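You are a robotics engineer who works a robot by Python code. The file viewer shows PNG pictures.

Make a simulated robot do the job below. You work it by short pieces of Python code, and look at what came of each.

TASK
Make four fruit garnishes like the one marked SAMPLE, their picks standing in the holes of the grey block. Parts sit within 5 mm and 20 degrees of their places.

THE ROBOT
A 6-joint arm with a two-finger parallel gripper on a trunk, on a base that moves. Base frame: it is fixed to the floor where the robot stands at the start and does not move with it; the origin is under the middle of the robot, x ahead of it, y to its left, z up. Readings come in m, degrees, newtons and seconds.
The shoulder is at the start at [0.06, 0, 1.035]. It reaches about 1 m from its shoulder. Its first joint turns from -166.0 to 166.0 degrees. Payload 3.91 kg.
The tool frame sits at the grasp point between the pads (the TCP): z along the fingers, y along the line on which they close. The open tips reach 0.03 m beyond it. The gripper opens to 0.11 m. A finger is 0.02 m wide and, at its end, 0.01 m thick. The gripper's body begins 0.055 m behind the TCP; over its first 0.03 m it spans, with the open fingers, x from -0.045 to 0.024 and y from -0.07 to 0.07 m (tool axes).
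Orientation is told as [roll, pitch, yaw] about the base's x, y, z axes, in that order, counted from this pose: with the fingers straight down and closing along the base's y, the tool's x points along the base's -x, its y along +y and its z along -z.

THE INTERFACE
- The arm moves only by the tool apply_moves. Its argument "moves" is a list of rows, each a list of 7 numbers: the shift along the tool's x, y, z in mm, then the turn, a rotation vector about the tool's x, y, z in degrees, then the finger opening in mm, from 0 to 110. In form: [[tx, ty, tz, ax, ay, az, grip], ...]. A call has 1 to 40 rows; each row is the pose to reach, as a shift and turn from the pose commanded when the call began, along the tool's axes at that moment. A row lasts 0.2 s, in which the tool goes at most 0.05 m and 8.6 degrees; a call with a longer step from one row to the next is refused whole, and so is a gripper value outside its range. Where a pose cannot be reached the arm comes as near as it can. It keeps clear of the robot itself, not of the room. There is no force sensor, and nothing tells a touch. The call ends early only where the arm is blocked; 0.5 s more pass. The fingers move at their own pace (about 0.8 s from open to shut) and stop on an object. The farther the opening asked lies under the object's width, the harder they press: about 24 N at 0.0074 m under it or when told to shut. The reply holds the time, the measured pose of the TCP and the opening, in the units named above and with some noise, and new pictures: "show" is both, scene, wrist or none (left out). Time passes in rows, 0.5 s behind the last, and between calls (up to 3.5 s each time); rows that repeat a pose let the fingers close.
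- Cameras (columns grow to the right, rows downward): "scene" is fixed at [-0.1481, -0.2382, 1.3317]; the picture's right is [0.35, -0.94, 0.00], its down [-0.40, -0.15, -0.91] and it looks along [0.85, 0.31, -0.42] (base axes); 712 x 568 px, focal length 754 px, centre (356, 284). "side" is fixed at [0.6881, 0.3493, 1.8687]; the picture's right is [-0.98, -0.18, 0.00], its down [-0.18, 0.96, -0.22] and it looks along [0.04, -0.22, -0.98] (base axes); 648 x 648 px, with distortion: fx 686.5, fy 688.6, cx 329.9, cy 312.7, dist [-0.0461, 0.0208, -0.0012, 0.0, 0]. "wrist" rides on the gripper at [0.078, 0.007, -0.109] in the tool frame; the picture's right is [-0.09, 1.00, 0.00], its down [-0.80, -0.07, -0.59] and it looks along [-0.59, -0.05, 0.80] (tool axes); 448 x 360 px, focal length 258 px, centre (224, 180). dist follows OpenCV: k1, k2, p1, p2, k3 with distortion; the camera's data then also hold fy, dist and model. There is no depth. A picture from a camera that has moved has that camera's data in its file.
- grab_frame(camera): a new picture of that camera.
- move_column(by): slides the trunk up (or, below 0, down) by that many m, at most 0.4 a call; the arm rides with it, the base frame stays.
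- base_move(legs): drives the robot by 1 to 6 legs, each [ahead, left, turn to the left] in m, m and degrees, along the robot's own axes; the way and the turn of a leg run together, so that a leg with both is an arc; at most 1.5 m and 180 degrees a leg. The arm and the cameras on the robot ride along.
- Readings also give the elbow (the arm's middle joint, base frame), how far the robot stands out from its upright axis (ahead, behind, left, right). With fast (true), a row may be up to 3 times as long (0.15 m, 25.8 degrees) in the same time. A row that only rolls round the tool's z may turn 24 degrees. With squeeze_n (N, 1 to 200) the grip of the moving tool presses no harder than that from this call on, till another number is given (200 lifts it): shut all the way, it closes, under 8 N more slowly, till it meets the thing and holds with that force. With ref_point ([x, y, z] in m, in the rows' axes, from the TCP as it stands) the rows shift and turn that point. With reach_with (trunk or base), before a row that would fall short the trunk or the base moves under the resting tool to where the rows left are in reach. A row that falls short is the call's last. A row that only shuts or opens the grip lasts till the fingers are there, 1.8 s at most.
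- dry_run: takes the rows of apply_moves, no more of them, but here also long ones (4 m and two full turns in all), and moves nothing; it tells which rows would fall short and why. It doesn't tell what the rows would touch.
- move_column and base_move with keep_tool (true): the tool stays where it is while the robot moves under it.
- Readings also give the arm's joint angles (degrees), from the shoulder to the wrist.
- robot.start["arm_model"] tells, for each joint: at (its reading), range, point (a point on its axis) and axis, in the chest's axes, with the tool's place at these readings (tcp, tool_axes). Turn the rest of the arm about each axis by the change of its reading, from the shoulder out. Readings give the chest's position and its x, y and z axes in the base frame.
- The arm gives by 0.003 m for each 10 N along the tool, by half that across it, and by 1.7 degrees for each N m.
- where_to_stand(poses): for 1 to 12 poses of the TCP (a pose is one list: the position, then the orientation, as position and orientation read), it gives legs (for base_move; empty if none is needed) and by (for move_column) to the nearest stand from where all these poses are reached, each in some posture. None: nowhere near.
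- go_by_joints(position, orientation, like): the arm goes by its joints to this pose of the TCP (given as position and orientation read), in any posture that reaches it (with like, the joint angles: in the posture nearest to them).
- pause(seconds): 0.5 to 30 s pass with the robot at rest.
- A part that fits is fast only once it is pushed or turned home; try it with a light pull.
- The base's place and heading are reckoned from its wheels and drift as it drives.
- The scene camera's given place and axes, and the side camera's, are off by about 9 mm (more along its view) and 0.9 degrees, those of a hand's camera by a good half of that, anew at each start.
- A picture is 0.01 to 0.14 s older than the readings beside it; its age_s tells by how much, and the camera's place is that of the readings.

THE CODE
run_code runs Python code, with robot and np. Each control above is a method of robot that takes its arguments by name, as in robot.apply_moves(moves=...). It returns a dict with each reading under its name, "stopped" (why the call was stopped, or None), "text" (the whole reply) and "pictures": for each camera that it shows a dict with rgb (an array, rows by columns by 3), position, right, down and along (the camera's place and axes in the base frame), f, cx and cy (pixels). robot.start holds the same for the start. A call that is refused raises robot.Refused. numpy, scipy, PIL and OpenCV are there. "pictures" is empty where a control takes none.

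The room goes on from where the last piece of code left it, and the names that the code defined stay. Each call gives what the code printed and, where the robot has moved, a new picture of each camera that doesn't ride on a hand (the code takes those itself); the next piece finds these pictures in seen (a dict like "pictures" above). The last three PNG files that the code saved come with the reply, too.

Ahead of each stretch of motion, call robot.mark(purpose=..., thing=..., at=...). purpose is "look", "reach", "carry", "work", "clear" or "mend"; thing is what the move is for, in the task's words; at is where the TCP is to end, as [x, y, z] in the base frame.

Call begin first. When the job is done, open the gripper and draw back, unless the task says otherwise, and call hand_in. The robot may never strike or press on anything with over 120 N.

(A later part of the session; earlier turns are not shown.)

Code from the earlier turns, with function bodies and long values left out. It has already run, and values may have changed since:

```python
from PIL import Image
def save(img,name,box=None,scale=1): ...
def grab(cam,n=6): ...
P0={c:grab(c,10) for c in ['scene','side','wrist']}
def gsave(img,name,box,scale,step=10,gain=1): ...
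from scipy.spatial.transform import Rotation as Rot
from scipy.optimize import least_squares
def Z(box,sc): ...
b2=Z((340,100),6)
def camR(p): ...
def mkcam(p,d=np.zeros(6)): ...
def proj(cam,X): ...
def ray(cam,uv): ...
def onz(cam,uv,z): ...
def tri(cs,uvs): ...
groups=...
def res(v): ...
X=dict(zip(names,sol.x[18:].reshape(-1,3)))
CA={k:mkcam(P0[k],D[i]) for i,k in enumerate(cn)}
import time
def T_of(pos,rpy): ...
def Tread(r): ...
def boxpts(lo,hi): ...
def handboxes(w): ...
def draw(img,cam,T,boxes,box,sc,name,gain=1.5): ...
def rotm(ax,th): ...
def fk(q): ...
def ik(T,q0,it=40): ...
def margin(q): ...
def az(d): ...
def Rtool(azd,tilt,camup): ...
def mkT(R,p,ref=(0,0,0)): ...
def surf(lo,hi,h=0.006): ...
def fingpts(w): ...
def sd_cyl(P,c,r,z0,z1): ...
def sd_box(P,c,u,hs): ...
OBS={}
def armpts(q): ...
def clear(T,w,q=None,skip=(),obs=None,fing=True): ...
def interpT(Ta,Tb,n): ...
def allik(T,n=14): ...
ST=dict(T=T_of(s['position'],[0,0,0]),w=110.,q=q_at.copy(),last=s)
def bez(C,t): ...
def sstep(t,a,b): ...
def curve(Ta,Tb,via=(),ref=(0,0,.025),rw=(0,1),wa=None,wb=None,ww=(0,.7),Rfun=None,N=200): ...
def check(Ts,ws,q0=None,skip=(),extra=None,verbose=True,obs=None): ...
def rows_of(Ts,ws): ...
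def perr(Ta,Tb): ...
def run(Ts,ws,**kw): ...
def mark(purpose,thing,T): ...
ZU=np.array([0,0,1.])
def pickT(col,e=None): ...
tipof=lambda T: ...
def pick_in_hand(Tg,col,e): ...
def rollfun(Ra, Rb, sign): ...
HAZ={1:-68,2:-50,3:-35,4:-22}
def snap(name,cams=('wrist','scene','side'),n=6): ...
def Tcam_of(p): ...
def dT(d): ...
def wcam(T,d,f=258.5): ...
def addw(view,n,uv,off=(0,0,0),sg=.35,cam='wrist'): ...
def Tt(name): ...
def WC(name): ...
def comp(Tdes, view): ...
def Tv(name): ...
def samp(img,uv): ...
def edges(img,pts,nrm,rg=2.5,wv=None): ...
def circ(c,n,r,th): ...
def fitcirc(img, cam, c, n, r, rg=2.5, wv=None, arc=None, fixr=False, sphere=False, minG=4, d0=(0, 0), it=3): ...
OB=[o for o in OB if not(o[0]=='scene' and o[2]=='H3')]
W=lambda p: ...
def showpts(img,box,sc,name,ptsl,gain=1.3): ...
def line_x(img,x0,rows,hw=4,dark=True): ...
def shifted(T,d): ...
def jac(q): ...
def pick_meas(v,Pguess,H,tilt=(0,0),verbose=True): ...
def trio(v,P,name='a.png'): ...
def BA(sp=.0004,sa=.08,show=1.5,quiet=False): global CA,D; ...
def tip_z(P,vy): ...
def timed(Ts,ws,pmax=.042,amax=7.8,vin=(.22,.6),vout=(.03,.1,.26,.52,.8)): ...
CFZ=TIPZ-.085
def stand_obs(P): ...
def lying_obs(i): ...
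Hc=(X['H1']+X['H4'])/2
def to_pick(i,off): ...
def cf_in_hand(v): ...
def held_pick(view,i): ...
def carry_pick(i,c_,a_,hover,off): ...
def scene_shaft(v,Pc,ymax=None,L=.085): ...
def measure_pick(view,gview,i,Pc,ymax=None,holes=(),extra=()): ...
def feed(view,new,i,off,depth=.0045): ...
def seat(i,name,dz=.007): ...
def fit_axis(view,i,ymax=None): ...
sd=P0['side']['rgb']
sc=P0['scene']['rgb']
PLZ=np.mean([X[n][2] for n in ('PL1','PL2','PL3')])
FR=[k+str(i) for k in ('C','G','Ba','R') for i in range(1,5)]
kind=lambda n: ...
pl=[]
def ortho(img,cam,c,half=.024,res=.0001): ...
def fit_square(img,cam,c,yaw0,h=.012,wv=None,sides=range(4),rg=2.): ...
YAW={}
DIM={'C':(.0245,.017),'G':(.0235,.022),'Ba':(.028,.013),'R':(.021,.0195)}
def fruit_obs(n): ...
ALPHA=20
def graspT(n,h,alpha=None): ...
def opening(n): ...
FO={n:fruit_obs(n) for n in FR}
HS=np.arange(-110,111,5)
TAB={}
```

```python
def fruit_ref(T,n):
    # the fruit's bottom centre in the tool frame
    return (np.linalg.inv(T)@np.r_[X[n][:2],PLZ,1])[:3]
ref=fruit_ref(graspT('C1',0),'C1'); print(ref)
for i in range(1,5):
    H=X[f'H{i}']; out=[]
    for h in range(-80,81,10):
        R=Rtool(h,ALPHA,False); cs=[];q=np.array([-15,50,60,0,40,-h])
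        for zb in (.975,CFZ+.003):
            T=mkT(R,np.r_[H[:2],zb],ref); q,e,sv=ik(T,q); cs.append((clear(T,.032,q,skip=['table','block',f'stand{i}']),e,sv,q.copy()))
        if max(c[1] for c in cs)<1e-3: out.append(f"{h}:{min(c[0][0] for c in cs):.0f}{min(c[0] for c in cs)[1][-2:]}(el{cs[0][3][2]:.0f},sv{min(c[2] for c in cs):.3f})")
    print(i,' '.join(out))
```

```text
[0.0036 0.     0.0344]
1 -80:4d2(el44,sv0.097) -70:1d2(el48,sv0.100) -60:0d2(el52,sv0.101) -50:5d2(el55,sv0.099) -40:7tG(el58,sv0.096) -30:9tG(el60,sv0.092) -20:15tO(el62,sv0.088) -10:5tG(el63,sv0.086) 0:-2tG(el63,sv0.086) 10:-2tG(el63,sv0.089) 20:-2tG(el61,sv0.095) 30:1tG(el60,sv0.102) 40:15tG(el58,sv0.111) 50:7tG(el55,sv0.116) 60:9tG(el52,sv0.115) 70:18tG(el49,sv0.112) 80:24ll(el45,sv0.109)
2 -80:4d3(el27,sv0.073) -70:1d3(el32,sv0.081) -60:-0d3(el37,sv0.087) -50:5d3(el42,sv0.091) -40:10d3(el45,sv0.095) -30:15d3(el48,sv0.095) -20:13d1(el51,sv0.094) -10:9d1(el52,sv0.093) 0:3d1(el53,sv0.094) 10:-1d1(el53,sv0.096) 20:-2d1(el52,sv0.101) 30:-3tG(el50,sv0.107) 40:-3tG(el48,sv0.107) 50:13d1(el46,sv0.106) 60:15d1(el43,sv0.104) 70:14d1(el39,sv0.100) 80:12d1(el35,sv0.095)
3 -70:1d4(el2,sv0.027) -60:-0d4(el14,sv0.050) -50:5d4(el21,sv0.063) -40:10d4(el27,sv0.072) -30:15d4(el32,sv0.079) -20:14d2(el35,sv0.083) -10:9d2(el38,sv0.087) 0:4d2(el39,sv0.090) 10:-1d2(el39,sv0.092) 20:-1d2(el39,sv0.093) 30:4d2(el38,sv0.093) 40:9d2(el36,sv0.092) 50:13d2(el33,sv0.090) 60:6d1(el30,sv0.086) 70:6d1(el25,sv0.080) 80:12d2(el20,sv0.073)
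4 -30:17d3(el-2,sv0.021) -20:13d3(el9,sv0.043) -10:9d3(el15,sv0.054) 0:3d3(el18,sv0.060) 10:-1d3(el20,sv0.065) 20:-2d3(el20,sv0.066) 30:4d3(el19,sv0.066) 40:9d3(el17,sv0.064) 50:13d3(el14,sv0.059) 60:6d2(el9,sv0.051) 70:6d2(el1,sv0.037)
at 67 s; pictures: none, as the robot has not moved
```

```python
import itertools
AL={1:10,2:10,3:18,4:27}
def graspT(n,h,al):
    R=Rtool(h,al,False)
    return mkT(R,np.r_[X[n][:2],PLZ+.002]-az(h)*(.0075 if al>15 else .009),(.01,0,.03))
TAB={}
for n in FR:
    hs=np.arange(-90,91,5) if kind(n)!='C' else np.array([YAW[n]+90*k for k in (-1,0,1) if abs(YAW[n]+90*k)<110])
    for al in set(AL.values()):
        rows=[]
        for h in hs:
            T=graspT(n,h,al); q,e,sv=ik(T,[10,45,90,0,30,-h])
            big=clear(T,opening(n),q,skip=['table','block']); 
            if big[0]<14 or e>1e-3 or margin(q)<10 or sv<.05: continue
            Pf=fingpts(opening(n))@T[:3,:3].T+T[:3,3]; Pf=Pf[Pf[:,2]<PLZ+.04]
            rows.append((float(h),float(big[0]),{m:float(FO[m](Pf).min()*1000) for m in FR if m!=n and np.linalg.norm(X[m]-X[n])<.08}))
        TAB[n,al]=rows
from functools import lru_cache
def best(n,al,rem):
    b=(1e9,None,0,0)
    for h,big,nb in TAB[n,al]:
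        c=min([d for m,d in nb.items() if m in rem]+[20])
        cost=abs(h+15)/40+max(0,7-c)**2*.4+max(0,26-big)**2*.03
        if cost<b[0]: b=(cost,h,c,big)
    return b
def search(seq):
    beam={frozenset(FR):(0,[])}
    for hole,k in seq:
        nb={}
        for rem,(c0,pl) in beam.items():
            for n in rem:
                if kind(n)!=k: continue
                b=best(n,AL[hole],rem)
                if b[1] is None: continue
                key=rem-{n}; c=c0+b[0]
                if key not in nb or c<nb[key][0]: nb[key]=(c,pl+[(hole,n,round(b[1],1),round(b[2],1),round(b[3]))])
        beam=nb
    return min(beam.values(),key=lambda x:x[0]) if beam else (1e9,[])
KS=['C','G','Ba','R']; results=[]
for perm in [(1,2,3,4),(4,3,2,1),(3,4,1,2),(1,3,2,4),(1,4,3,2),(3,1,4,2)]:
    for nm,seq in [('by garnish',[(h,k) for h in perm for k in KS]),('by layer',[(h,k) for k in KS for h in perm])]:
        c,pl=search(seq); results.append((c,nm,perm,pl)); print(round(c,1),nm,perm)
results.sort(key=lambda x:x[0])
for r_ in results[:2]+[x for x in results if x[1]=='by garnish'][:1]: print(r_)
```

```text
13.9 by garnish (1, 2, 3, 4)
13.4 by layer (1, 2, 3, 4)
17.9 by garnish (4, 3, 2, 1)
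17.9 by layer (4, 3, 2, 1)
17.9 by garnish (3, 4, 1, 2)
17.9 by layer (3, 4, 1, 2)
13.4 by garnish (1, 3, 2, 4)
13.4 by layer (1, 3, 2, 4)
13.7 by garnish (1, 4, 3, 2)
13.4 by layer (1, 4, 3, 2)
13.7 by garnish (3, 1, 4, 2)
13.4 by layer (3, 1, 4, 2)
(13.352024635529048, 'by garnish', (1, 3, 2, 4), [(1, 'C3', -13.9, 14.2, 26), (1, 'G4', 5.0, 6.3, 20), (1, 'Ba3', 25.0, 12.6, 26), (1, 'R1', -15.0, 9.3, 48), (3, 'C4', -107.5, 18.1, 32), (3, 'G1', -15.0, 11.6, 54), (3, 'Ba1', -5.0, 7.2, 27), (3, 'R2', -15.0, 10.9, 37), (2, 'C2', -26.9, 9.6, 39), (2, 'G2', -15.0, 12.4, 24), (2, 'Ba2', -15.0, 20, 24), (2, 'R3', 0.0, 20, 32), (4, 'C1', 25.7, 20, 42), (4, 'G3', 55.0, 20, 24), (4, 'Ba4', -70.0, 20, 42), (4, 'R4', 90.0, 20, 23)])
(13.35202463552905, 'by layer', (1, 2, 3, 4), [(1, 'C2', -26.9, 9.6, 39), (2, 'C3', -13.9, 14.2, 26), (3, 'C4', -107.5, 18.1, 32), (4, 'C1', 25.7, 15.9, 42), (1, 'G2', -15.0, 12.4, 24), (2, 'G4', 5.0, 6.3, 20), (3, 'G1', -15.0, 11.6, 54), (4, 'G3', 55.0, 20, 24), (1, 'Ba3', 25.0, 12.6, 26), (2, 'Ba2', -15.0, 18.3, 24), (3, 'Ba1', -5.0, 20, 27), (4, 'Ba4', -70.0, 20, 42), (1, 'R3', 0.0, 20, 32), (2, 'R1', -15.0, 20, 48), (3, 'R2', -15.0, 20, 37), (4, 'R4', 90.0, 20, 23)])
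(13.352024635529048, 'by garnish', (1, 3, 2, 4), [(1, 'C3', -13.9, 14.2, 26), (1, 'G4', 5.0, 6.3, 20), (1, 'Ba3', 25.0, 12.6, 26), (1, 'R1', -15.0, 9.3, 48), (3, 'C4', -107.5, 18.1, 32), (3, 'G1', -15.0, 11.6, 54), (3, 'Ba1', -5.0, 7.2, 27), (3, 'R2', -15.0, 10.9, 37), (2, 'C2', -26.9, 9.6, 39), (2, 'G2', -15.0, 12.4, 24), (2, 'Ba2', -15.0, 20, 24), (2, 'R3', 0.0, 20, 32), (4, 'C1', 25.7, 20, 42), (4, 'G3', 55.0, 20, 24), (4, 'Ba4', -70.0, 20, 42), (4, 'R4', 90.0, 20, 23)])
at 67 s; pictures: none, as the robot has not moved
```

```python
def search(seq,first='C4'):
    beam={frozenset(FR):(0,[])}
    for j,(hole,k) in enumerate(seq):
        nb={}
        for rem,(c0,pl) in beam.items():
            for n in rem:
                if kind(n)!=k or (j==0 and n!=first): continue
                b=best(n,AL[hole],rem)
                if b[1] is None: continue
                key=rem-{n}; c=c0+b[0]
                if key not in nb or c<nb[key][0]: nb[key]=(c,pl+[(hole,n,round(b[1],1),round(b[2],1),round(b[3]))])
        beam=nb
    return min(beam.values(),key=lambda x:x[0]) if beam else (1e9,[])
for perm in [(1,2,3,4),(4,3,2,1),(2,1,3,4),(3,4,1,2)]:
    for nm,seq in [('by garnish',[(h,k) for h in perm for k in KS]),('by layer',[(h,k) for k in KS for h in perm])]:
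        c,pl=search(seq); print(round(c,1),nm,perm,pl)
print([(r_[0],r_[1]) for r_ in TAB['C4',10]],[(r_[0],r_[1]) for r_ in TAB['C4',18]],[(r_[0],r_[1]) for r_ in TAB['C4',27]])
for i in range(1,5):
    ref=fruit_ref(graspT('C1',0,AL[i]),'C1'); H=X[f'H{i}']; out=[]
    for h in range(-40,21,10):
        R=Rtool(h,AL[i],False); cs=[];q=np.array([-15,50,60,0,40,-h])
        for zb in (.978,CFZ+.010,CFZ+.019):
            T=mkT(R,np.r_[H[:2],zb],ref); q,e,sv=ik(T,q); cs.append((clear(T,.032,q,skip=['table','block',f'stand{i}']),e,sv,q.copy(),clear(T,.032,obs={'own':OBS[f'stand{i}']},fing=False)[0]))
        if max(c[1] for c in cs)<1e-3: out.append(f"{h}:{cs[1][0][0]:.0f}{cs[1][0][1][-2:]}/{cs[2][0][0]:.0f} own{cs[1][4]:.0f}(el{cs[0][3][2]:.0f},sv{min(c[2] for c in cs):.3f})")
    print(i,' '.join(out))
```

```text
15.5 by garnish (1, 2, 3, 4) [(1, 'C4', -107.5, 8.2, 40), (1, 'G4', 5.0, 6.3, 20), (1, 'Ba3', 25.0, 12.6, 26), (1, 'R1', -15.0, 9.3, 48), (2, 'C2', -26.9, 9.6, 39), (2, 'G2', -15.0, 12.4, 24), (2, 'Ba2', -15.0, 16.5, 24), (2, 'R3', 0.0, 7.0, 32), (3, 'C3', -103.9, 14.2, 55), (3, 'G1', -15.0, 11.6, 54), (3, 'Ba1', -5.0, 20, 27), (3, 'R2', -15.0, 19.0, 37), (4, 'C1', 25.7, 20, 42), (4, 'G3', 55.0, 20, 24), (4, 'Ba4', -70.0, 20, 42), (4, 'R4', 90.0, 20, 23)]
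15.6 by layer (1, 2, 3, 4) [(1, 'C4', -107.5, 8.2, 40), (2, 'C2', -26.9, 9.6, 39), (3, 'C3', -103.9, 6.6, 55), (4, 'C1', 25.7, 15.9, 42), (1, 'G4', 5.0, 6.3, 20), (2, 'G2', -15.0, 12.4, 24), (3, 'G1', -15.0, 11.6, 54), (4, 'G3', 55.0, 20, 24), (1, 'Ba3', 25.0, 12.6, 26), (2, 'Ba2', -15.0, 18.3, 24), (3, 'Ba1', -5.0, 20, 27), (4, 'Ba4', -70.0, 20, 42), (1, 'R3', 0.0, 20, 32), (2, 'R1', -15.0, 20, 48), (3, 'R2', -15.0, 20, 37), (4, 'R4', 90.0, 20, 23)]
17.9 by garnish (4, 3, 2, 1) [(4, 'C4', -107.5, 8.0, 14), (4, 'G4', 90.0, 7.9, 62), (4, 'Ba4', -70.0, 15.5, 42), (4, 'R4', 90.0, 20, 23), (3, 'C1', -64.3, 8.0, 32), (3, 'G1', -15.0, 11.6, 54), (3, 'Ba1', -5.0, 7.2, 27), (3, 'R1', -15.0, 20, 41), (2, 'C2', -26.9, 9.6, 39), (2, 'G2', -15.0, 12.4, 24), (2, 'Ba3', 25.0, 12.6, 26), (2, 'R2', -15.0, 13.5, 60), (1, 'C3', -13.9, 14.2, 26), (1, 'G3', 35.0, 20, 24), (1, 'Ba2', -15.0, 20, 24), (1, 'R3', 0.0, 20, 32)]
17.9 by layer (4, 3, 2, 1) [(4, 'C4', -107.5, 8.0, 14), (3, 'C1', -64.3, 8.0, 32), (2, 'C3', -13.9, 14.2, 26), (1, 'C2', -26.9, 9.6, 39), (4, 'G4', 90.0, 7.9, 62), (3, 'G1', -15.0, 11.6, 54), (2, 'G2', -15.0, 12.4, 24), (1, 'G3', 35.0, 19.2, 24), (4, 'Ba4', -70.0, 20, 42), (3, 'Ba1', -5.0, 20, 27), (2, 'Ba3', 25.0, 12.6, 26), (1, 'Ba2', -15.0, 18.3, 24), (4, 'R4', 90.0, 20, 23), (3, 'R1', -15.0, 20, 41), (2, 'R3', 0.0, 20, 32), (1, 'R2', -15.0, 20, 60)]
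15.5 by garnish (2, 1, 3, 4) [(2, 'C4', -107.5, 8.2, 40), (2, 'G4', 5.0, 6.3, 20), (2, 'Ba3', 25.0, 12.6, 26), (2, 'R1', -15.0, 9.3, 48), (1, 'C2', -26.9, 9.6, 39), (1, 'G2', -15.0, 12.4, 24), (1, 'Ba2', -15.0, 16.5, 24), (1, 'R3', 0.0, 7.0, 32), (3, 'C3', -103.9, 14.2, 55), (3, 'G1', -15.0, 11.6, 54), (3, 'Ba1', -5.0, 20, 27), (3, 'R2', -15.0, 19.0, 37), (4, 'C1', 25.7, 20, 42), (4, 'G3', 55.0, 20, 24), (4, 'Ba4', -70.0, 20, 42), (4, 'R4', 90.0, 20, 23)]
15.6 by layer (2, 1, 3, 4) [(2, 'C4', -107.5, 8.2, 40), (1, 'C2', -26.9, 9.6, 39), (3, 'C3', -103.9, 6.6, 55), (4, 'C1', 25.7, 15.9, 42), (2, 'G4', 5.0, 6.3, 20), (1, 'G2', -15.0, 12.4, 24), (3, 'G1', -15.0, 11.6, 54), (4, 'G3', 55.0, 20, 24), (2, 'Ba3', 25.0, 12.6, 26), (1, 'Ba2', -15.0, 18.3, 24), (3, 'Ba1', -5.0, 20, 27), (4, 'Ba4', -70.0, 20, 42), (2, 'R3', 0.0, 20, 32), (1, 'R1', -15.0, 20, 48), (3, 'R2', -15.0, 20, 37), (4, 'R4', 90.0, 20, 23)]
17.9 by garnish (3, 4, 1, 2) [(3, 'C4', -107.5, 8.1, 32), (3, 'G1', -15.0, 11.6, 54), (3, 'Ba1', -5.0, 7.2, 27), (3, 'R1', -15.0, 9.3, 41), (4, 'C3', -103.9, 4.8, 26), (4, 'G4', 90.0, 7.9, 62), (4, 'Ba4', -70.0, 20, 42), (4, 'R4', 90.0, 20, 23), (1, 'C2', -26.9, 9.6, 39), (1, 'G2', -15.0, 12.4, 24), (1, 'Ba3', 25.0, 12.6, 26), (1, 'R2', -15.0, 13.5, 60), (2, 'C1', 25.7, 20, 24), (2, 'G3', 35.0, 20, 24), (2, 'Ba2', -15.0, 20, 24), (2, 'R3', 0.0, 20, 32)]
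17.9 by layer (3, 4, 1, 2) [(3, 'C4', -107.5, 8.1, 32), (4, 'C3', -103.9, 4.8, 26), (1, 'C2', -26.9, 9.6, 39), (2, 'C1', 25.7, 17.5, 24), (3, 'G1', -15.0, 11.6, 54), (4, 'G4', 90.0, 7.9, 62), (1, 'G2', -15.0, 12.4, 24), (2, 'G3', 35.0, 19.2, 24), (3, 'Ba1', -5.0, 20, 27), (4, 'Ba4', -70.0, 20, 42), (1, 'Ba3', 25.0, 12.6, 26), (2, 'Ba2', -15.0, 18.3, 24), (3, 'R1', -15.0, 20, 41), (4, 'R4', 90.0, 20, 23), (1, 'R3', 0.0, 20, 32), (2, 'R2', -15.0, 20, 60)]
[(-107.46867903398157, 40.3)] [(-107.46867903398157, 32.2)] [(-107.46867903398157, 14.5)]
1 -40:13d2/21 own14(el50,sv0.104) -30:16d2/24 own14(el51,sv0.105) -20:18d2/26 own14(el52,sv0.106) -10:19d2/27 own14(el52,sv0.107) 0:18tG/27 own14(el53,sv0.108) 10:18tG/27 own14(el52,sv0.108) 20:18tG/27 own14(el52,sv0.109)
2 -40:14d3/21 own14(el36,sv0.088) -30:16d3/24 own14(el38,sv0.091) -20:16d1/24 own14(el39,sv0.092) -10:13d1/21 own14(el40,sv0.094) 0:10d1/18 own14(el41,sv0.095) 10:7d1/16 own14(el41,sv0.096) 20:12d1/19 own14(el40,sv0.096)
3 -40:14d4/22 own17(el25,sv0.069) -30:18d4/26 own17(el29,sv0.076) -20:18d2/26 own17(el32,sv0.080) -10:14d2/21 own17(el35,sv0.084) 0:9d2/16 own17(el36,sv0.087) 10:5d2/12 own17(el36,sv0.088) 20:2d2/11 own17(el36,sv0.089)
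4 -40:36d3/40 own22(el-2,sv0.018) -30:28d3/34 own22(el14,sv0.049) -20:21d3/29 own22(el22,sv0.063) -10:16d3/23 own22(el28,sv0.072) 0:9d3/16 own22(el31,sv0.077) 10:4d3/11 own22(el32,sv0.081) 20:-0d3/8 own22(el32,sv0.083)
at 67 s; pictures: none, as the robot has not moved
```

```python
SEQ=[(1,'C4',YAW['C4']-90),(1,'G4',5),(1,'Ba3',25),(1,'R1',-15),(2,'C2',YAW['C2']),(2,'G2',-15),(2,'Ba2',-15),(2,'R3',0),(3,'C3',YAW['C3']-90),(3,'G1',-15),(3,'Ba1',-5),(3,'R2',-15),(4,'C1',YAW['C1']),(4,'G3',55),(4,'Ba4',-70),(4,'R4',90)]
BAZ={1:-20,2:-22,3:-22,4:-13}
REM=set(FR); STACK={i:[] for i in range(1,5)}; TIP={i:np.r_[X[f'H{i}'][:2],.955] for i in range(1,5)}
FT=np.vstack([surf(np.array((-.010,0,.006)),np.array((.010,.010,.030)),.004),surf(np.array((-.0105,0,-.04)),np.array((.0105,.014,.006)),.008),surf(np.array((-.013,-.002,-.058)),np.array((.013,.016,-.04)),.012)])
BD=np.vstack([surf(np.array(l),np.array(h),0.013) for l,h in [((-.025,-.058,-.075),(.025,.058,-.055)),((-.026,-.062,-.12),(.026,.062,-.075)),((-.048,-.02,-.115),(-.025,.02,-.072)),((.025,-.006,-.145),(.07,.02,-.12)),((.062,-.012,-.165),(.108,.026,-.098))]])
def stack_top(i): return CFZ+sum(DIM[kind(n)][1] for n in STACK[i])
def world(target=None):
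    W_={}
    for n in ['botG','botO','botB','botR','botY','sample']: W_[n]=(OBS[n],.022,X[n] if n!='sample' else X['Stip'],.26)
    W_['wall']=(OBS['wall'],.025,None,0)
    for i in range(1,5):
        def f(P,i=i):
            d=np.minimum(sd_cyl(P,TIP[i],.002,.8,.956),sd_cyl(P,X[f'H{i}'],.009,.8,CFZ)); z=CFZ
            for n in STACK[i]: w,h=DIM[kind(n)]; d=np.minimum(d,sd_cyl(P,X[f'H{i}'],w/2,z,z+h)); z+=h
            return d
        W_[f'pick{i}']=(f,.013,X[f'H{i}'],.2)
    for n in REM: W_[n]=(FO[n],.008,X[n],-.085)
    W_['block']=(OBS['block'],.012,None,0)
    return W_
def frame_clear(T,w,W_,held=None):
    F=FT+[0,w/2000,0]; F=np.vstack([F,F*[1,-1,1]]+([held] if held is not None else []))@T[:3,:3].T+T[:3,3]; A=np.vstack([F,BD@T[:3,:3].T+T[:3,3]]); out={}; zmin=A[:,2].min(); tp=tipof(T)
    for n,(f,req,c,rad) in W_.items():
        if c is not None:
            if np.hypot(*(tp[:2]-c[:2]))>abs(rad) or zmin>(.87 if rad<0 else 1.0): continue
        out[n]=f(F if rad<0 else A).min()
    return out
def lagged(Ta,wa,Ts,ws,tau=.14):
    out=[]; cur=Ta.copy(); prev=Ta; wp=wa
    for T,w in list(zip(Ts,ws))+[(Ts[-1],ws[-1])]:
        for j,Tm in enumerate(interpT(prev,T,2)):
            k=1-np.exp(-.1/tau); rv=Rot.from_matrix(Tm[:3,:3]@cur[:3,:3].T).as_rotvec()
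            cur=mkT(Rot.from_rotvec(rv*k).as_matrix()@cur[:3,:3],cur[:3,3]+(Tm[:3,3]-cur[:3,3])*k); out.append((cur,wp+(w-wp)*(j+1)/2))
        prev=T; wp=w
    return out
def plan(Ta,Tb,wa,wb,held=None,d0=None,d1=None,off0=(0,0,0),off1=(0,0,0),vout=(.05,.16,.38,.7),vin=(.22,.6),iters=70,seed=0,x0=None,ww=(.25,.6),verbose=True):
    W_=world(); p0=tipof(Ta); p1=tipof(Tb); d0=ZU if d0 is None else d0; d1=ZU if d1 is None else d1
    tr=lambda T,f:shifted(T,np.array(off0)*(1-f)+np.array(off1)*f)
    ca=frame_clear(tr(Ta,0),wa,W_,held); cb=frame_clear(tr(Tb,1),wb,W_,held)
    req={n:min(W_[n][1],ca.get(n,9)-.0007,cb.get(n,9)-.0007) for n in W_}
    lat=np.cross(ZU,p1-p0); lat/=np.linalg.norm(lat)
    def build(x):
        via=[p0+d0*x[0],p0+d0*x[0]+ZU*x[1]+(p1-p0)*[1,1,0]*x[8],(p0+p1)/2*[1,1,0]+ZU*x[2]+lat*x[3],p1+d1*x[5]+ZU*x[4]-(p1-p0)*[1,1,0]*x[9],p1+d1*x[5]]
        return timed(*curve(Ta,Tb,via=via,rw=(x[6],x[7]),wa=wa,wb=wb,ww=ww,N=90),vin=vin,vout=vout)
    def score(x,cut=1e9):
        Ts,ws=build(x); P=np.array([tipof(Ta)]+[tipof(T) for T in Ts]); sc_=len(Ts)*.5+np.linalg.norm(np.diff(P,axis=0),axis=1).sum()*25; mins={}
        fr=lagged(Ta,wa,Ts,ws)+list(zip(Ts,ws)); n1=len(fr)-len(Ts)
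        for j,(T,w) in enumerate(fr):
            f=j/n1 if j<n1 else (j-n1+1)/len(Ts)
            for n,d in frame_clear(tr(T,f),w,W_,held).items(): mins[n]=min(mins.get(n,9),d)
        pen=sum(max(0,req[n]-d)*(3000 if W_[n][3]<0 else 1500) for n,d in mins.items())
        return sc_+pen,pen,mins,Ts,ws
    lo=np.array([.03,0,.93,-.15,0,.03,.04,.55,0,0]); hi=np.array([.16,.18,1.2,.15,.18,.18,.4,.9,.25,.25])
    x=np.array([.08,.08 if p0[2]<.9 else .04,1.03,0,.08 if p1[2]<.9 else .0,.09 if p1[2]<.9 else .04,.12,.8,.02,.02]) if x0 is None else np.array(x0); b=score(x); rg=np.random.default_rng(seed)
    for it in range(iters):
        y=np.clip(x+(hi-lo)*rg.normal(size=10)*(.2 if it<iters*.6 else .09)*(rg.random(10)<.4),lo,hi); c=score(y)
        if c[0]<b[0]: x,b=y,c
    ck=check(b[3],b[4],skip=[n for n in OBS if not(n.startswith('bot') or n in('wall','sample'))],verbose=False)
    if verbose: print('rows',len(b[3]),'pen %.2f'%b[1],{n:round(float(d)*1000,1) for n,d in sorted(b[2].items(),key=lambda t:t[1]) if d<W_[n][1]+.004},'arm',ck['clear'],'jm %.0f sv %.3f dq %.0f'%(ck['jm'],ck['sv'],ck['dq']),'top z %.3f'%max(tipof(T)[2] for T in b[3]))
    return dict(Ts=b[3],ws=b[4],pen=b[1],ck=ck,x=x)
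hole,n,h=SEQ[0]; Tg=graspT(n,h,AL[hole]); Th=shifted(Tg,ZU*.035)
t0=time.time(); d0=-az(HAZ[4])*.8+ZU*.6
pl=plan(ST['T'],Th,28,opening(n)*1000,d0=d0,iters=120); print(time.time()-t0,pl['x'],pl['ck']['q'])
print(np.array([tipof(T) for T in pl['Ts']]).round(3))
```

```text
rows 23 pen 0.00 {'pick4': 4.1, 'block': 4.6, 'pick3': 16.6, 'botG': 22.0} arm (22.9, 'botG', 10) jm -79 sv 0.052 dq 18 top z 0.991
16.57079792022705 [0.0634 0.1376 0.9986 0.1154 0.1046 0.0448 0.1    0.8648 0.0905 0.25  ] [   9.1433   42.008    96.5556  -14.3696   43.8077 -251.0696]
[[ 0.82   0.299  0.869]
 [ 0.805  0.298  0.889]
 [ 0.788  0.284  0.918]
 [ 0.776  0.262  0.939]
 [ 0.765  0.236  0.956]
 [ 0.754  0.208  0.968]
 [ 0.742  0.179  0.977]
 [ 0.73   0.15   0.984]
 [ 0.717  0.12   0.988]
 [ 0.702  0.091  0.991]
 [ 0.686  0.062  0.991]
 [ 0.669  0.033  0.989]
 [ 0.65   0.005  0.986]
 [ 0.63  -0.022  0.981]
 [ 0.608 -0.049  0.973]
 [ 0.586 -0.075  0.963]
 [ 0.563 -0.101  0.95 ]
 [ 0.539 -0.126  0.933]
 [ 0.516 -0.149  0.911]
 [ 0.503 -0.165  0.89 ]
 [ 0.498 -0.171  0.877]
 [ 0.497 -0.172  0.87 ]
 [ 0.496 -0.172  0.868]]
at 67 s; pictures: none, as the robot has not moved
```

```python
for first in ('C3','C2'):
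    print(search([(h,k) for h in (1,2,3,4) for k in KS],first))
_curve=curve
RF=[None]
def curve(*a,**k):
    if RF[0] is not None and 'Rfun' not in k: k['Rfun']=RF[0]
    return _curve(*a,**k)
n='C3'; Tg=graspT(n,YAW[n],10); Th=shifted(Tg,ZU*.035)
RF[0]=rollfun(ST['T'][:3,:3],Th[:3,:3],1)
pl=plan(ST['T'],Th,28,opening(n)*1000,d0=d0,iters=160); print(pl['x'],pl['ck']['q']); RF[0]=None
print(np.array([tipof(T) for T in pl['Ts']]).round(3))
```

```text
(13.910824635529048, [(1, 'C3', -13.9, 14.2, 26), (1, 'G2', -15.0, 12.4, 24), (1, 'Ba3', 25.0, 12.6, 26), (1, 'R1', -15.0, 9.3, 48), (2, 'C2', -26.9, 9.6, 39), (2, 'G4', 5.0, 6.3, 20), (2, 'Ba2', -15.0, 18.3, 24), (2, 'R2', -15.0, 11.5, 60), (3, 'C4', -107.5, 18.1, 32), (3, 'G1', -15.0, 15.0, 54), (3, 'Ba1', -5.0, 20, 27), (3, 'R3', 20.0, 20, 25), (4, 'C1', 25.7, 20, 42), (4, 'G3', 55.0, 20, 24), (4, 'Ba4', -70.0, 20, 42), (4, 'R4', 90.0, 20, 23)])
(13.910824635529048, [(1, 'C2', -26.9, 9.6, 39), (1, 'G4', 5.0, 6.3, 20), (1, 'Ba3', 25.0, 12.6, 26), (1, 'R1', -15.0, 9.3, 48), (2, 'C3', -13.9, 14.2, 26), (2, 'G2', -15.0, 12.4, 24), (2, 'Ba2', -15.0, 18.3, 24), (2, 'R2', -15.0, 11.5, 60), (3, 'C4', -107.5, 18.1, 32), (3, 'G1', -15.0, 15.0, 54), (3, 'Ba1', -5.0, 20, 27), (3, 'R3', 20.0, 20, 25), (4, 'C1', 25.7, 20, 42), (4, 'G3', 55.0, 20, 24), (4, 'Ba4', -70.0, 20, 42), (4, 'R4', 90.0, 20, 23)])
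rows 29 pen 0.00 {'pick4': 4.2, 'block': 4.6, 'pick3': 14.1, 'pick2': 16.3, 'botG': 22.7} arm (23.2, 'botG', 13) jm 45 sv 0.064 dq 6 top z 0.989
[0.0654 0.0565 1.0427 0.0745 0.0749 0.0693 0.04   0.9    0.1398 0.25  ] [12.1579 42.2947 93.1083 -0.5283 34.6014  2.1402]
[[ 0.82   0.299  0.869]
 [ 0.807  0.298  0.881]
 [ 0.793  0.29   0.896]
 [ 0.783  0.277  0.909]
 [ 0.774  0.261  0.922]
 [ 0.766  0.243  0.933]
 [ 0.758  0.224  0.943]
 [ 0.751  0.204  0.952]
 [ 0.743  0.183  0.96 ]
 [ 0.735  0.162  0.967]
 [ 0.727  0.141  0.974]
 [ 0.719  0.119  0.979]
 [ 0.71   0.097  0.983]
 [ 0.7    0.076  0.987]
 [ 0.69   0.054  0.989]
 [ 0.679  0.033  0.989]
 [ 0.668  0.011  0.989]
 [ 0.656 -0.01   0.987]
 [ 0.643 -0.031  0.984]
 [ 0.63  -0.052  0.978]
 [ 0.616 -0.072  0.971]
 [ 0.601 -0.093  0.962]
 [ 0.587 -0.113  0.95 ]
 [ 0.572 -0.133  0.935]
 [ 0.558 -0.152  0.914]
 [ 0.549 -0.165  0.892]
 [ 0.546 -0.17   0.877]
 [ 0.545 -0.17   0.87 ]
 [ 0.545 -0.171  0.868]]
at 67 s; pictures: none, as the robot has not moved
```

```python
SEQ=[(1,'C3',YAW['C3']),(1,'G2',-15),(1,'Ba3',25),(1,'R1',-15),(2,'C2',YAW['C2']),(2,'G4',5),(2,'Ba2',-15),(2,'R2',-15),(3,'C4',YAW['C4']-90),(3,'G1',-15),(3,'Ba1',-5),(3,'R3',20),(4,'C1',YAW['C1']),(4,'G3',55),(4,'Ba4',-70),(4,'R4',90)]
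FAR=lambda n: .032 if (n.startswith('bot') or n in('sample','wall')) else (.022 if n.startswith('pick') else .012)
def plan(Ta,Tb,wa,wb,held=None,d0=None,d1=None,off0=(0,0,0),off1=(0,0,0),vout=(.05,.16,.38,.7),vin=(.22,.6),iters=130,seed=0,x0=None,ww=(.3,.65),verbose=True):
    W_=world(); p0=tipof(Ta); p1=tipof(Tb); d0=ZU if d0 is None else d0; d1=ZU if d1 is None else d1
    tr=lambda T,f:shifted(T,np.array(off0)*(1-f)+np.array(off1)*f)
    ca=frame_clear(tr(Ta,0),wa,W_,held); cb=frame_clear(tr(Tb,1),wb,W_,held)
    lat=np.cross(ZU,p1-p0); lat/=np.linalg.norm(lat)
    def build(x):
        via=[p0+d0*x[0],p0+d0*x[0]+ZU*x[1]+(p1-p0)*[1,1,0]*x[8],(p0+p1)/2*[1,1,0]+ZU*x[2]+lat*x[3],p1+d1*x[5]+ZU*x[4]-(p1-p0)*[1,1,0]*x[9],p1+d1*x[5]]
        return timed(*curve(Ta,Tb,via=via,rw=(x[6],x[7]),wa=wa,wb=wb,ww=ww,N=90),vin=vin,vout=vout)
    def score(x):
        Ts,ws=build(x); P=np.array([tipof(Ta)]+[tipof(T) for T in Ts]); sc_=len(Ts)*.5+np.linalg.norm(np.diff(P,axis=0),axis=1).sum()*25; mins={}; vio={}
        fr=lagged(Ta,wa,Ts,ws)+list(zip(Ts,ws)); n1=len(fr)-len(Ts)
        for j,(T,w) in enumerate(fr):
            f=j/n1 if j<n1 else (j-n1+1)/len(Ts); p=tipof(T); ga=.25*max(0,np.linalg.norm(p-p0)-.05)-.0007; gb=.25*max(0,np.linalg.norm(p-p1)-.05)-.0007
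            for n,d in frame_clear(tr(T,f),w,W_,held).items():
                mins[n]=min(mins.get(n,9),d); vio[n]=max(vio.get(n,0),min(FAR(n),ca.get(n,9)+ga,cb.get(n,9)+gb)-d)
        pen=sum(d*(3000 if W_[n][3]<0 else 1500) for n,d in vio.items())
        return sc_+pen,pen,mins,Ts,ws,vio
    lo=np.array([.03,0,.93,-.15,0,.03,.04,.55,0,0]); hi=np.array([.16,.2,1.22,.15,.2,.18,.4,.9,.25,.25])
    x=np.array([.09,.1 if p0[2]<.9 else .05,1.06,0,.1 if p1[2]<.9 else .02,.1 if p1[2]<.9 else .05,.1,.82,.02,.02]) if x0 is None else np.array(x0); b=score(x); rg=np.random.default_rng(seed)
    for it in range(iters):
        y=np.clip(x+(hi-lo)*rg.normal(size=10)*(.2 if it<iters*.6 else .09)*(rg.random(10)<.4),lo,hi); c=score(y)
        if c[0]<b[0]: x,b=y,c
    ck=check(b[3],b[4],skip=[n for n in OBS if not(n.startswith('bot') or n in('wall','sample'))],verbose=False)
    if verbose: print('rows',len(b[3]),'pen %.2f'%b[1],{n:round(float(d)*1000,1) for n,d in b[5].items() if d>.0002},{n:round(float(d)*1000,1) for n,d in sorted(b[2].items(),key=lambda t:t[1]) if d<FAR(n)+.001},'arm',ck['clear'],'jm %.0f sv %.3f dq %.0f'%(ck['jm'],ck['sv'],ck['dq']),'top z %.3f'%max(tipof(T)[2] for T in b[3]))
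    return dict(Ts=b[3],ws=b[4],pen=b[1],ck=ck,x=x)
def okplan(pl): assert pl['pen']<2.5 and pl['ck']['jm']>8 and pl['ck']['clear'][0]>12 and pl['ck']['dq']<25, 'plan not good'
NAME={'C':'yellow fruit cube','G':'green fruit ball','Ba':'banana slice','R':'cherry'}
RF[0]=rollfun(ST['T'][:3,:3],Th[:3,:3],1)
pl=plan(ST['T'],Th,28,opening(n)*1000,d0=d0,iters=200); RF[0]=None; okplan(pl)
mark('reach',NAME['C'],Tg)
r=run(pl['Ts'],pl['ws'])
v=snap('f0h'); print('vs cmd',*perr(Tv('f0h'),ST['T']))
C=WC('f0h')
showpts(v['wrist']['rgb'],(0,0,448,260),3,'a.png',[np.array([proj(C,X[m]) for m in FR])])
```

```text
rows 30 pen 0.00 {} {'pick4': 4.1, 'block': 4.6, 'pick3': 22.8} arm (33.9, 'botY', 29) jm 45 sv 0.065 dq 5 top z 1.000
t 74.5 pos [0.5413, -0.1707, 0.8942] w 0.0318 err mm [ 0.1 -1.2  1.5] deg [-0.05  0.22 -0.13] chest z 1.0353 stopped None
vs cmd [ 0.4796 -2.0729  0.6907] [ 0.0046  0.1864 -0.0857]
at 75 s; pictures: scene, side, a.png
```

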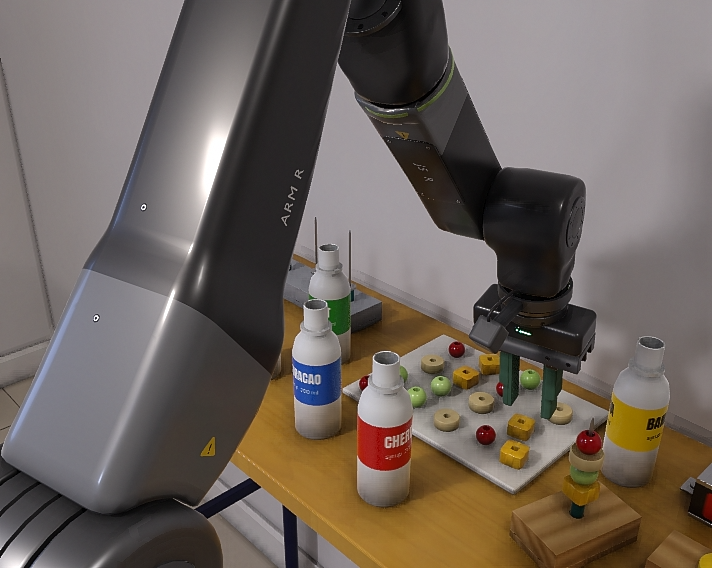

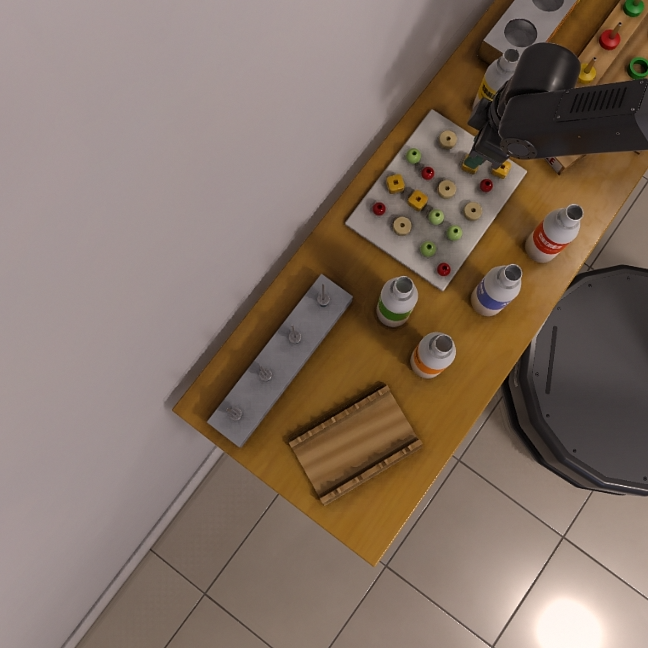

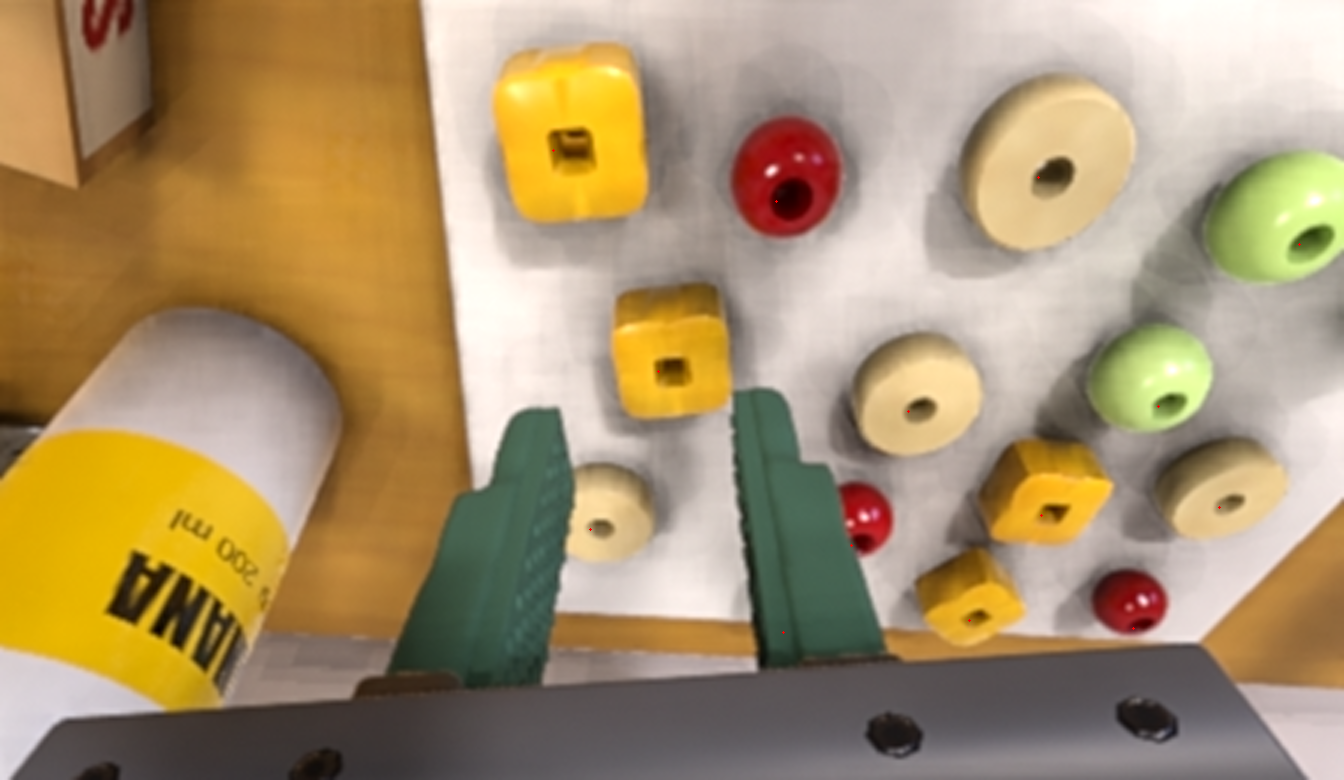

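```python
c3=Z((0,0),3)
man={'C4':(572,149),'R3':(792,200),'Ba3':(1053,177),'G3':(1311,241),'C3':(673,372),'Ba2':(920,409),'G2':(1170,405),'Ba4':(599,528),'C2':(1053,513),'Ba1':(1231,503),'C1':(978,617),'R1':(1143,626)}
im=v['wrist']['rgb']; pts=[]
def fit_hole(im,C,n,uv0,P=None,rg=2.):
    P=X[n] if P is None else P; k=kind(n)
    return fitcirc(im,C,P,ZU,.0039 if k=='C' else .0034,wv=(1,0,0) if k=='R' else (.5,.5,0),rg=rg,d0=np.array(uv0)-proj(C,P))
for m,uv in man.items():
    f=fit_hole(im,C,m,c3(*uv)); print(m,f['uv'].round(2),np.round(c3(*uv),2),round(f['r']*2000,1),round(f['rms'],2)); pts.append(f['pts'])
    uvv=f['uv'] if (kind(m)!='C' and np.linalg.norm(f['uv']-c3(*uv))<.8) else np.array(c3(*uv))
    addw('f0h',m,uvv,sg=.3 if kind(m)!='C' else .5)
# better side-camera points for all fruit holes
for m in FR:
    f=fitcirc(sd,CA['side'],X[m],ZU,.0033,wv=(1,1,0),rg=1.5)
    OB=[o for o in OB if not(o[0]=='side' and o[2]==m)]; addw('start',m,f['uv'],sg=.2,cam='side')
groups[4].append('R4'); groups[7].append('G4')
old={m:X[m].copy() for m in X}
BA(show=1.)
for m in ['C3','C4','G4','R1','R4','H1','H4','PL1','PL3','botG','botR','botY','Stip']: print(m,X[m],((X[m]-old[m])*1000).round(1))
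print('fit vs cmd',*perr(Tt('f0h'),ST['T']))
```

```text
C4 [190.76  50.72] [190.67  49.67] 8.0 0.37
R3 [263.93  66.59] [264.    66.67] 7.5 0.09
Ba3 [351.07  59.51] [351.  59.] 7.4 0.15
G3 [436.79  81.56] [437.    80.33] 7.4 0.12
C3 [224.28 124.28] [224.33 124.  ] 7.8 0.26
Ba2 [306.83 136.98] [306.67 136.33] 7.2 0.11
G2 [389.7  135.35] [390. 135.] 6.9 0.14
Ba4 [200.31 176.24] [199.67 176.  ] 7.1 0.12
C2 [350.69 171.33] [351. 171.] 7.4 0.24
Ba1 [409.74 168.14] [410.33 167.67] 7.2 0.1
C1 [325.26 206.16] [326.   205.67] 7.5 0.13
R1 [380.12 208.77] [381.   208.67] 7.8 0.14
cost 82.3 n 248
[[-2.56 -3.64  1.02 -0.83 -0.25 -0.35]
 [ 3.28 -1.73  9.34  0.15  0.16 -0.05]
 [ 4.28 -1.62  3.68 -0.45 -0.05  0.29]]
  f0h [ 0.01 -0.61 -0.27] [-0.01 -0.02  0.03]
  p1a [-0.05 -0.07 -0.69] [ 0.01 -0.05  0.05]
  p1b [-0.12  0.08 -0.07] [-0.01 -0.01  0.01]
  p1g [0.04 0.38 0.85] [-0.01  0.04 -0.05]
  p1h [-0.07  0.13 -0.08] [-0.    0.06 -0.  ]
  p2a [ 0.08 -0.31 -0.71] [ 0.02 -0.03  0.01]
  p3a [-0.12  0.69  0.16] [-0.02 -0.   -0.02]
  p4a [-0.12 -0.17 -0.06] [-0.    0.   -0.01]
  start [-0.17 -0.41  0.22] [ 0.02 -0.02  0.03]
  res wrist start tip4 [ 1.2 -0. ]
  res wrist start col1 [ 0.7 -1.4]
  res side start botG [ 1.1 -0.1]
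  res wrist start botG [1.  1.5]
  res side start botY [ 0.2 -1.1]
C3 [ 0.5466 -0.1685  0.8421] [1.2 2.  0.5]
C4 [ 0.4972 -0.1698  0.8422] [0.7 2.6 0.5]
G4 [ 0.5935 -0.0127  0.8473] [0.3 1.6 0.4]
R1 [ 0.6798 -0.064   0.8446] [-0.3  1.8  0.6]
R4 [0.5645 0.0156 0.8446] [0.5 1.6 0.6]
H1 [0.7376 0.1054 0.8487] [-0.2  0.8  0.6]
H4 [0.8297 0.2943 0.8487] [-0.5  0.1  0.7]
PL1 [ 0.7292 -0.0345  0.8251] [-0.2  1.5  0.7]
PL3 [ 0.4533 -0.1783  0.8251] [1.  2.3 0.7]
botG [0.6288 0.0904 0.9732] [-0.1  0.7  0.2]
botR [ 0.4145 -0.0548  0.9732] [1.  1.7 0.2]
botY [ 0.5303 -0.2804  0.9731] [0.5 2.7 0.2]
Stip [ 0.4162 -0.2396  0.9536] [1.1 2.5 0.1]
fit vs cmd [ 0.2722 -2.6528  0.9581] [ 0.0105  0.1678 -0.1106]
at 75 s; pictures: none, as the robot has not moved
```

```python
def refresh():
    global PLZ,FO,Hc,CFZ
    PLZ=np.mean([X[n][2] for n in ('PL1','PL2','PL3')]); FO={n:fruit_obs(n) for n in FR}; Hc=(X['H1']+X['H4'])/2; CFZ=Hc[2]+.022
    for n in ['botG','botO','botB','botR','botY']:
        OBS[n]=(lambda c:lambda P:np.minimum(np.minimum(sd_cyl(P,c,.027,.8,.925),sd_cyl(P,c,.023,.8,.94)),sd_cyl(P,c,.017,.8,c[2]+.001)))(X[n].copy())
C=WC('f0h')
for m in ['C3','C4','C2','C1']:
    x,rm=fit_square(im,C,X[m],YAW[m],wv=(-.3,-.3,1),rg=2.5,sides=[0,1,3]); print(m,((x[:2]-X[m][:2])*1000).round(1),round(np.degrees(x[2]),1),round(YAW[m],1),round(x[3]*2000,1),round(rm,2))
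refresh(); print(PLZ,CFZ)
hole,n,h=SEQ[0]; Tg=graspT(n,h,AL[hole]); Tgc=comp(Tg,'f0h'); w=opening(n)*1000
Ts,ws=timed(*curve(ST['T'],Tgc,via=[tipof(Tgc)+ZU*.028,tipof(Tgc)+ZU*.02]),pmax=.02,vin=(.5,),vout=(.12,.4,.8))
print(len(Ts),frame_clear(Tg,w,world()))
mark('reach',NAME['C'],Tg)
r=run(Ts+[Tgc],ws+[0],squeeze_n=10)
v=snap('f0g'); print('vs wanted',*perr(Tv('f0g'),Tg),'vs cmd',*perr(Tv('f0g'),ST['T']))
C=WC('f0g')
showpts(v['wrist']['rgb'],(0,0,448,260),3,'a.png',[np.array([proj(C,X[m]) for m in FR])],1.)
gsave(v['scene']['rgb'],'b.png',(470,380,580,480),8,gain=1.2)
```

```text
C3 [-0.8  0.4] -13.4 -13.9 24.0 0.22
C4 [0.  0.2] -14.8 -17.5 24.3 0.28
C2 [-1.8 -0.8] -28.9 -26.9 24.8 0.58
C1 [-3.6 -0.3] 16.0 25.7 25.3 0.64
0.8250582003391164 0.8707175837355179
4 {'botB': np.float64(0.12126682476722747), 'botR': np.float64(0.034415755348065194), 'botY': np.float64(0.026386735338659376), 'sample': np.float64(0.05691123630084568), 'wall': np.float64(0.12287005598626954), 'Ba3': np.float64(0.035921468522830395), 'R2': np.float64(0.04008862260720139), 'Ba2': np.float64(0.017902765836641146), 'C4': np.float64(0.023901901567924384), 'C3': np.float64(0.0037499999999999686), 'Ba4': np.float64(0.025721563458318233), 'R3': np.float64(0.014810921929783496), 'block': np.float64(0.24573573691220343)}
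t 76.7 pos [0.542, -0.1667, 0.8588] w 0.0245 err mm [-0.1 -1.9  1.4] deg [ 0.15 -0.07 -0.19] chest z 1.0353 stopped None
vs wanted [0.2448 1.3843 0.1157] [ 0.1349 -0.238   0.0017] vs cmd [ 0.517  -1.2685  1.0737] [ 0.1456 -0.0701 -0.1087]
at 77 s; pictures: scene, side, a.png, b.png
```

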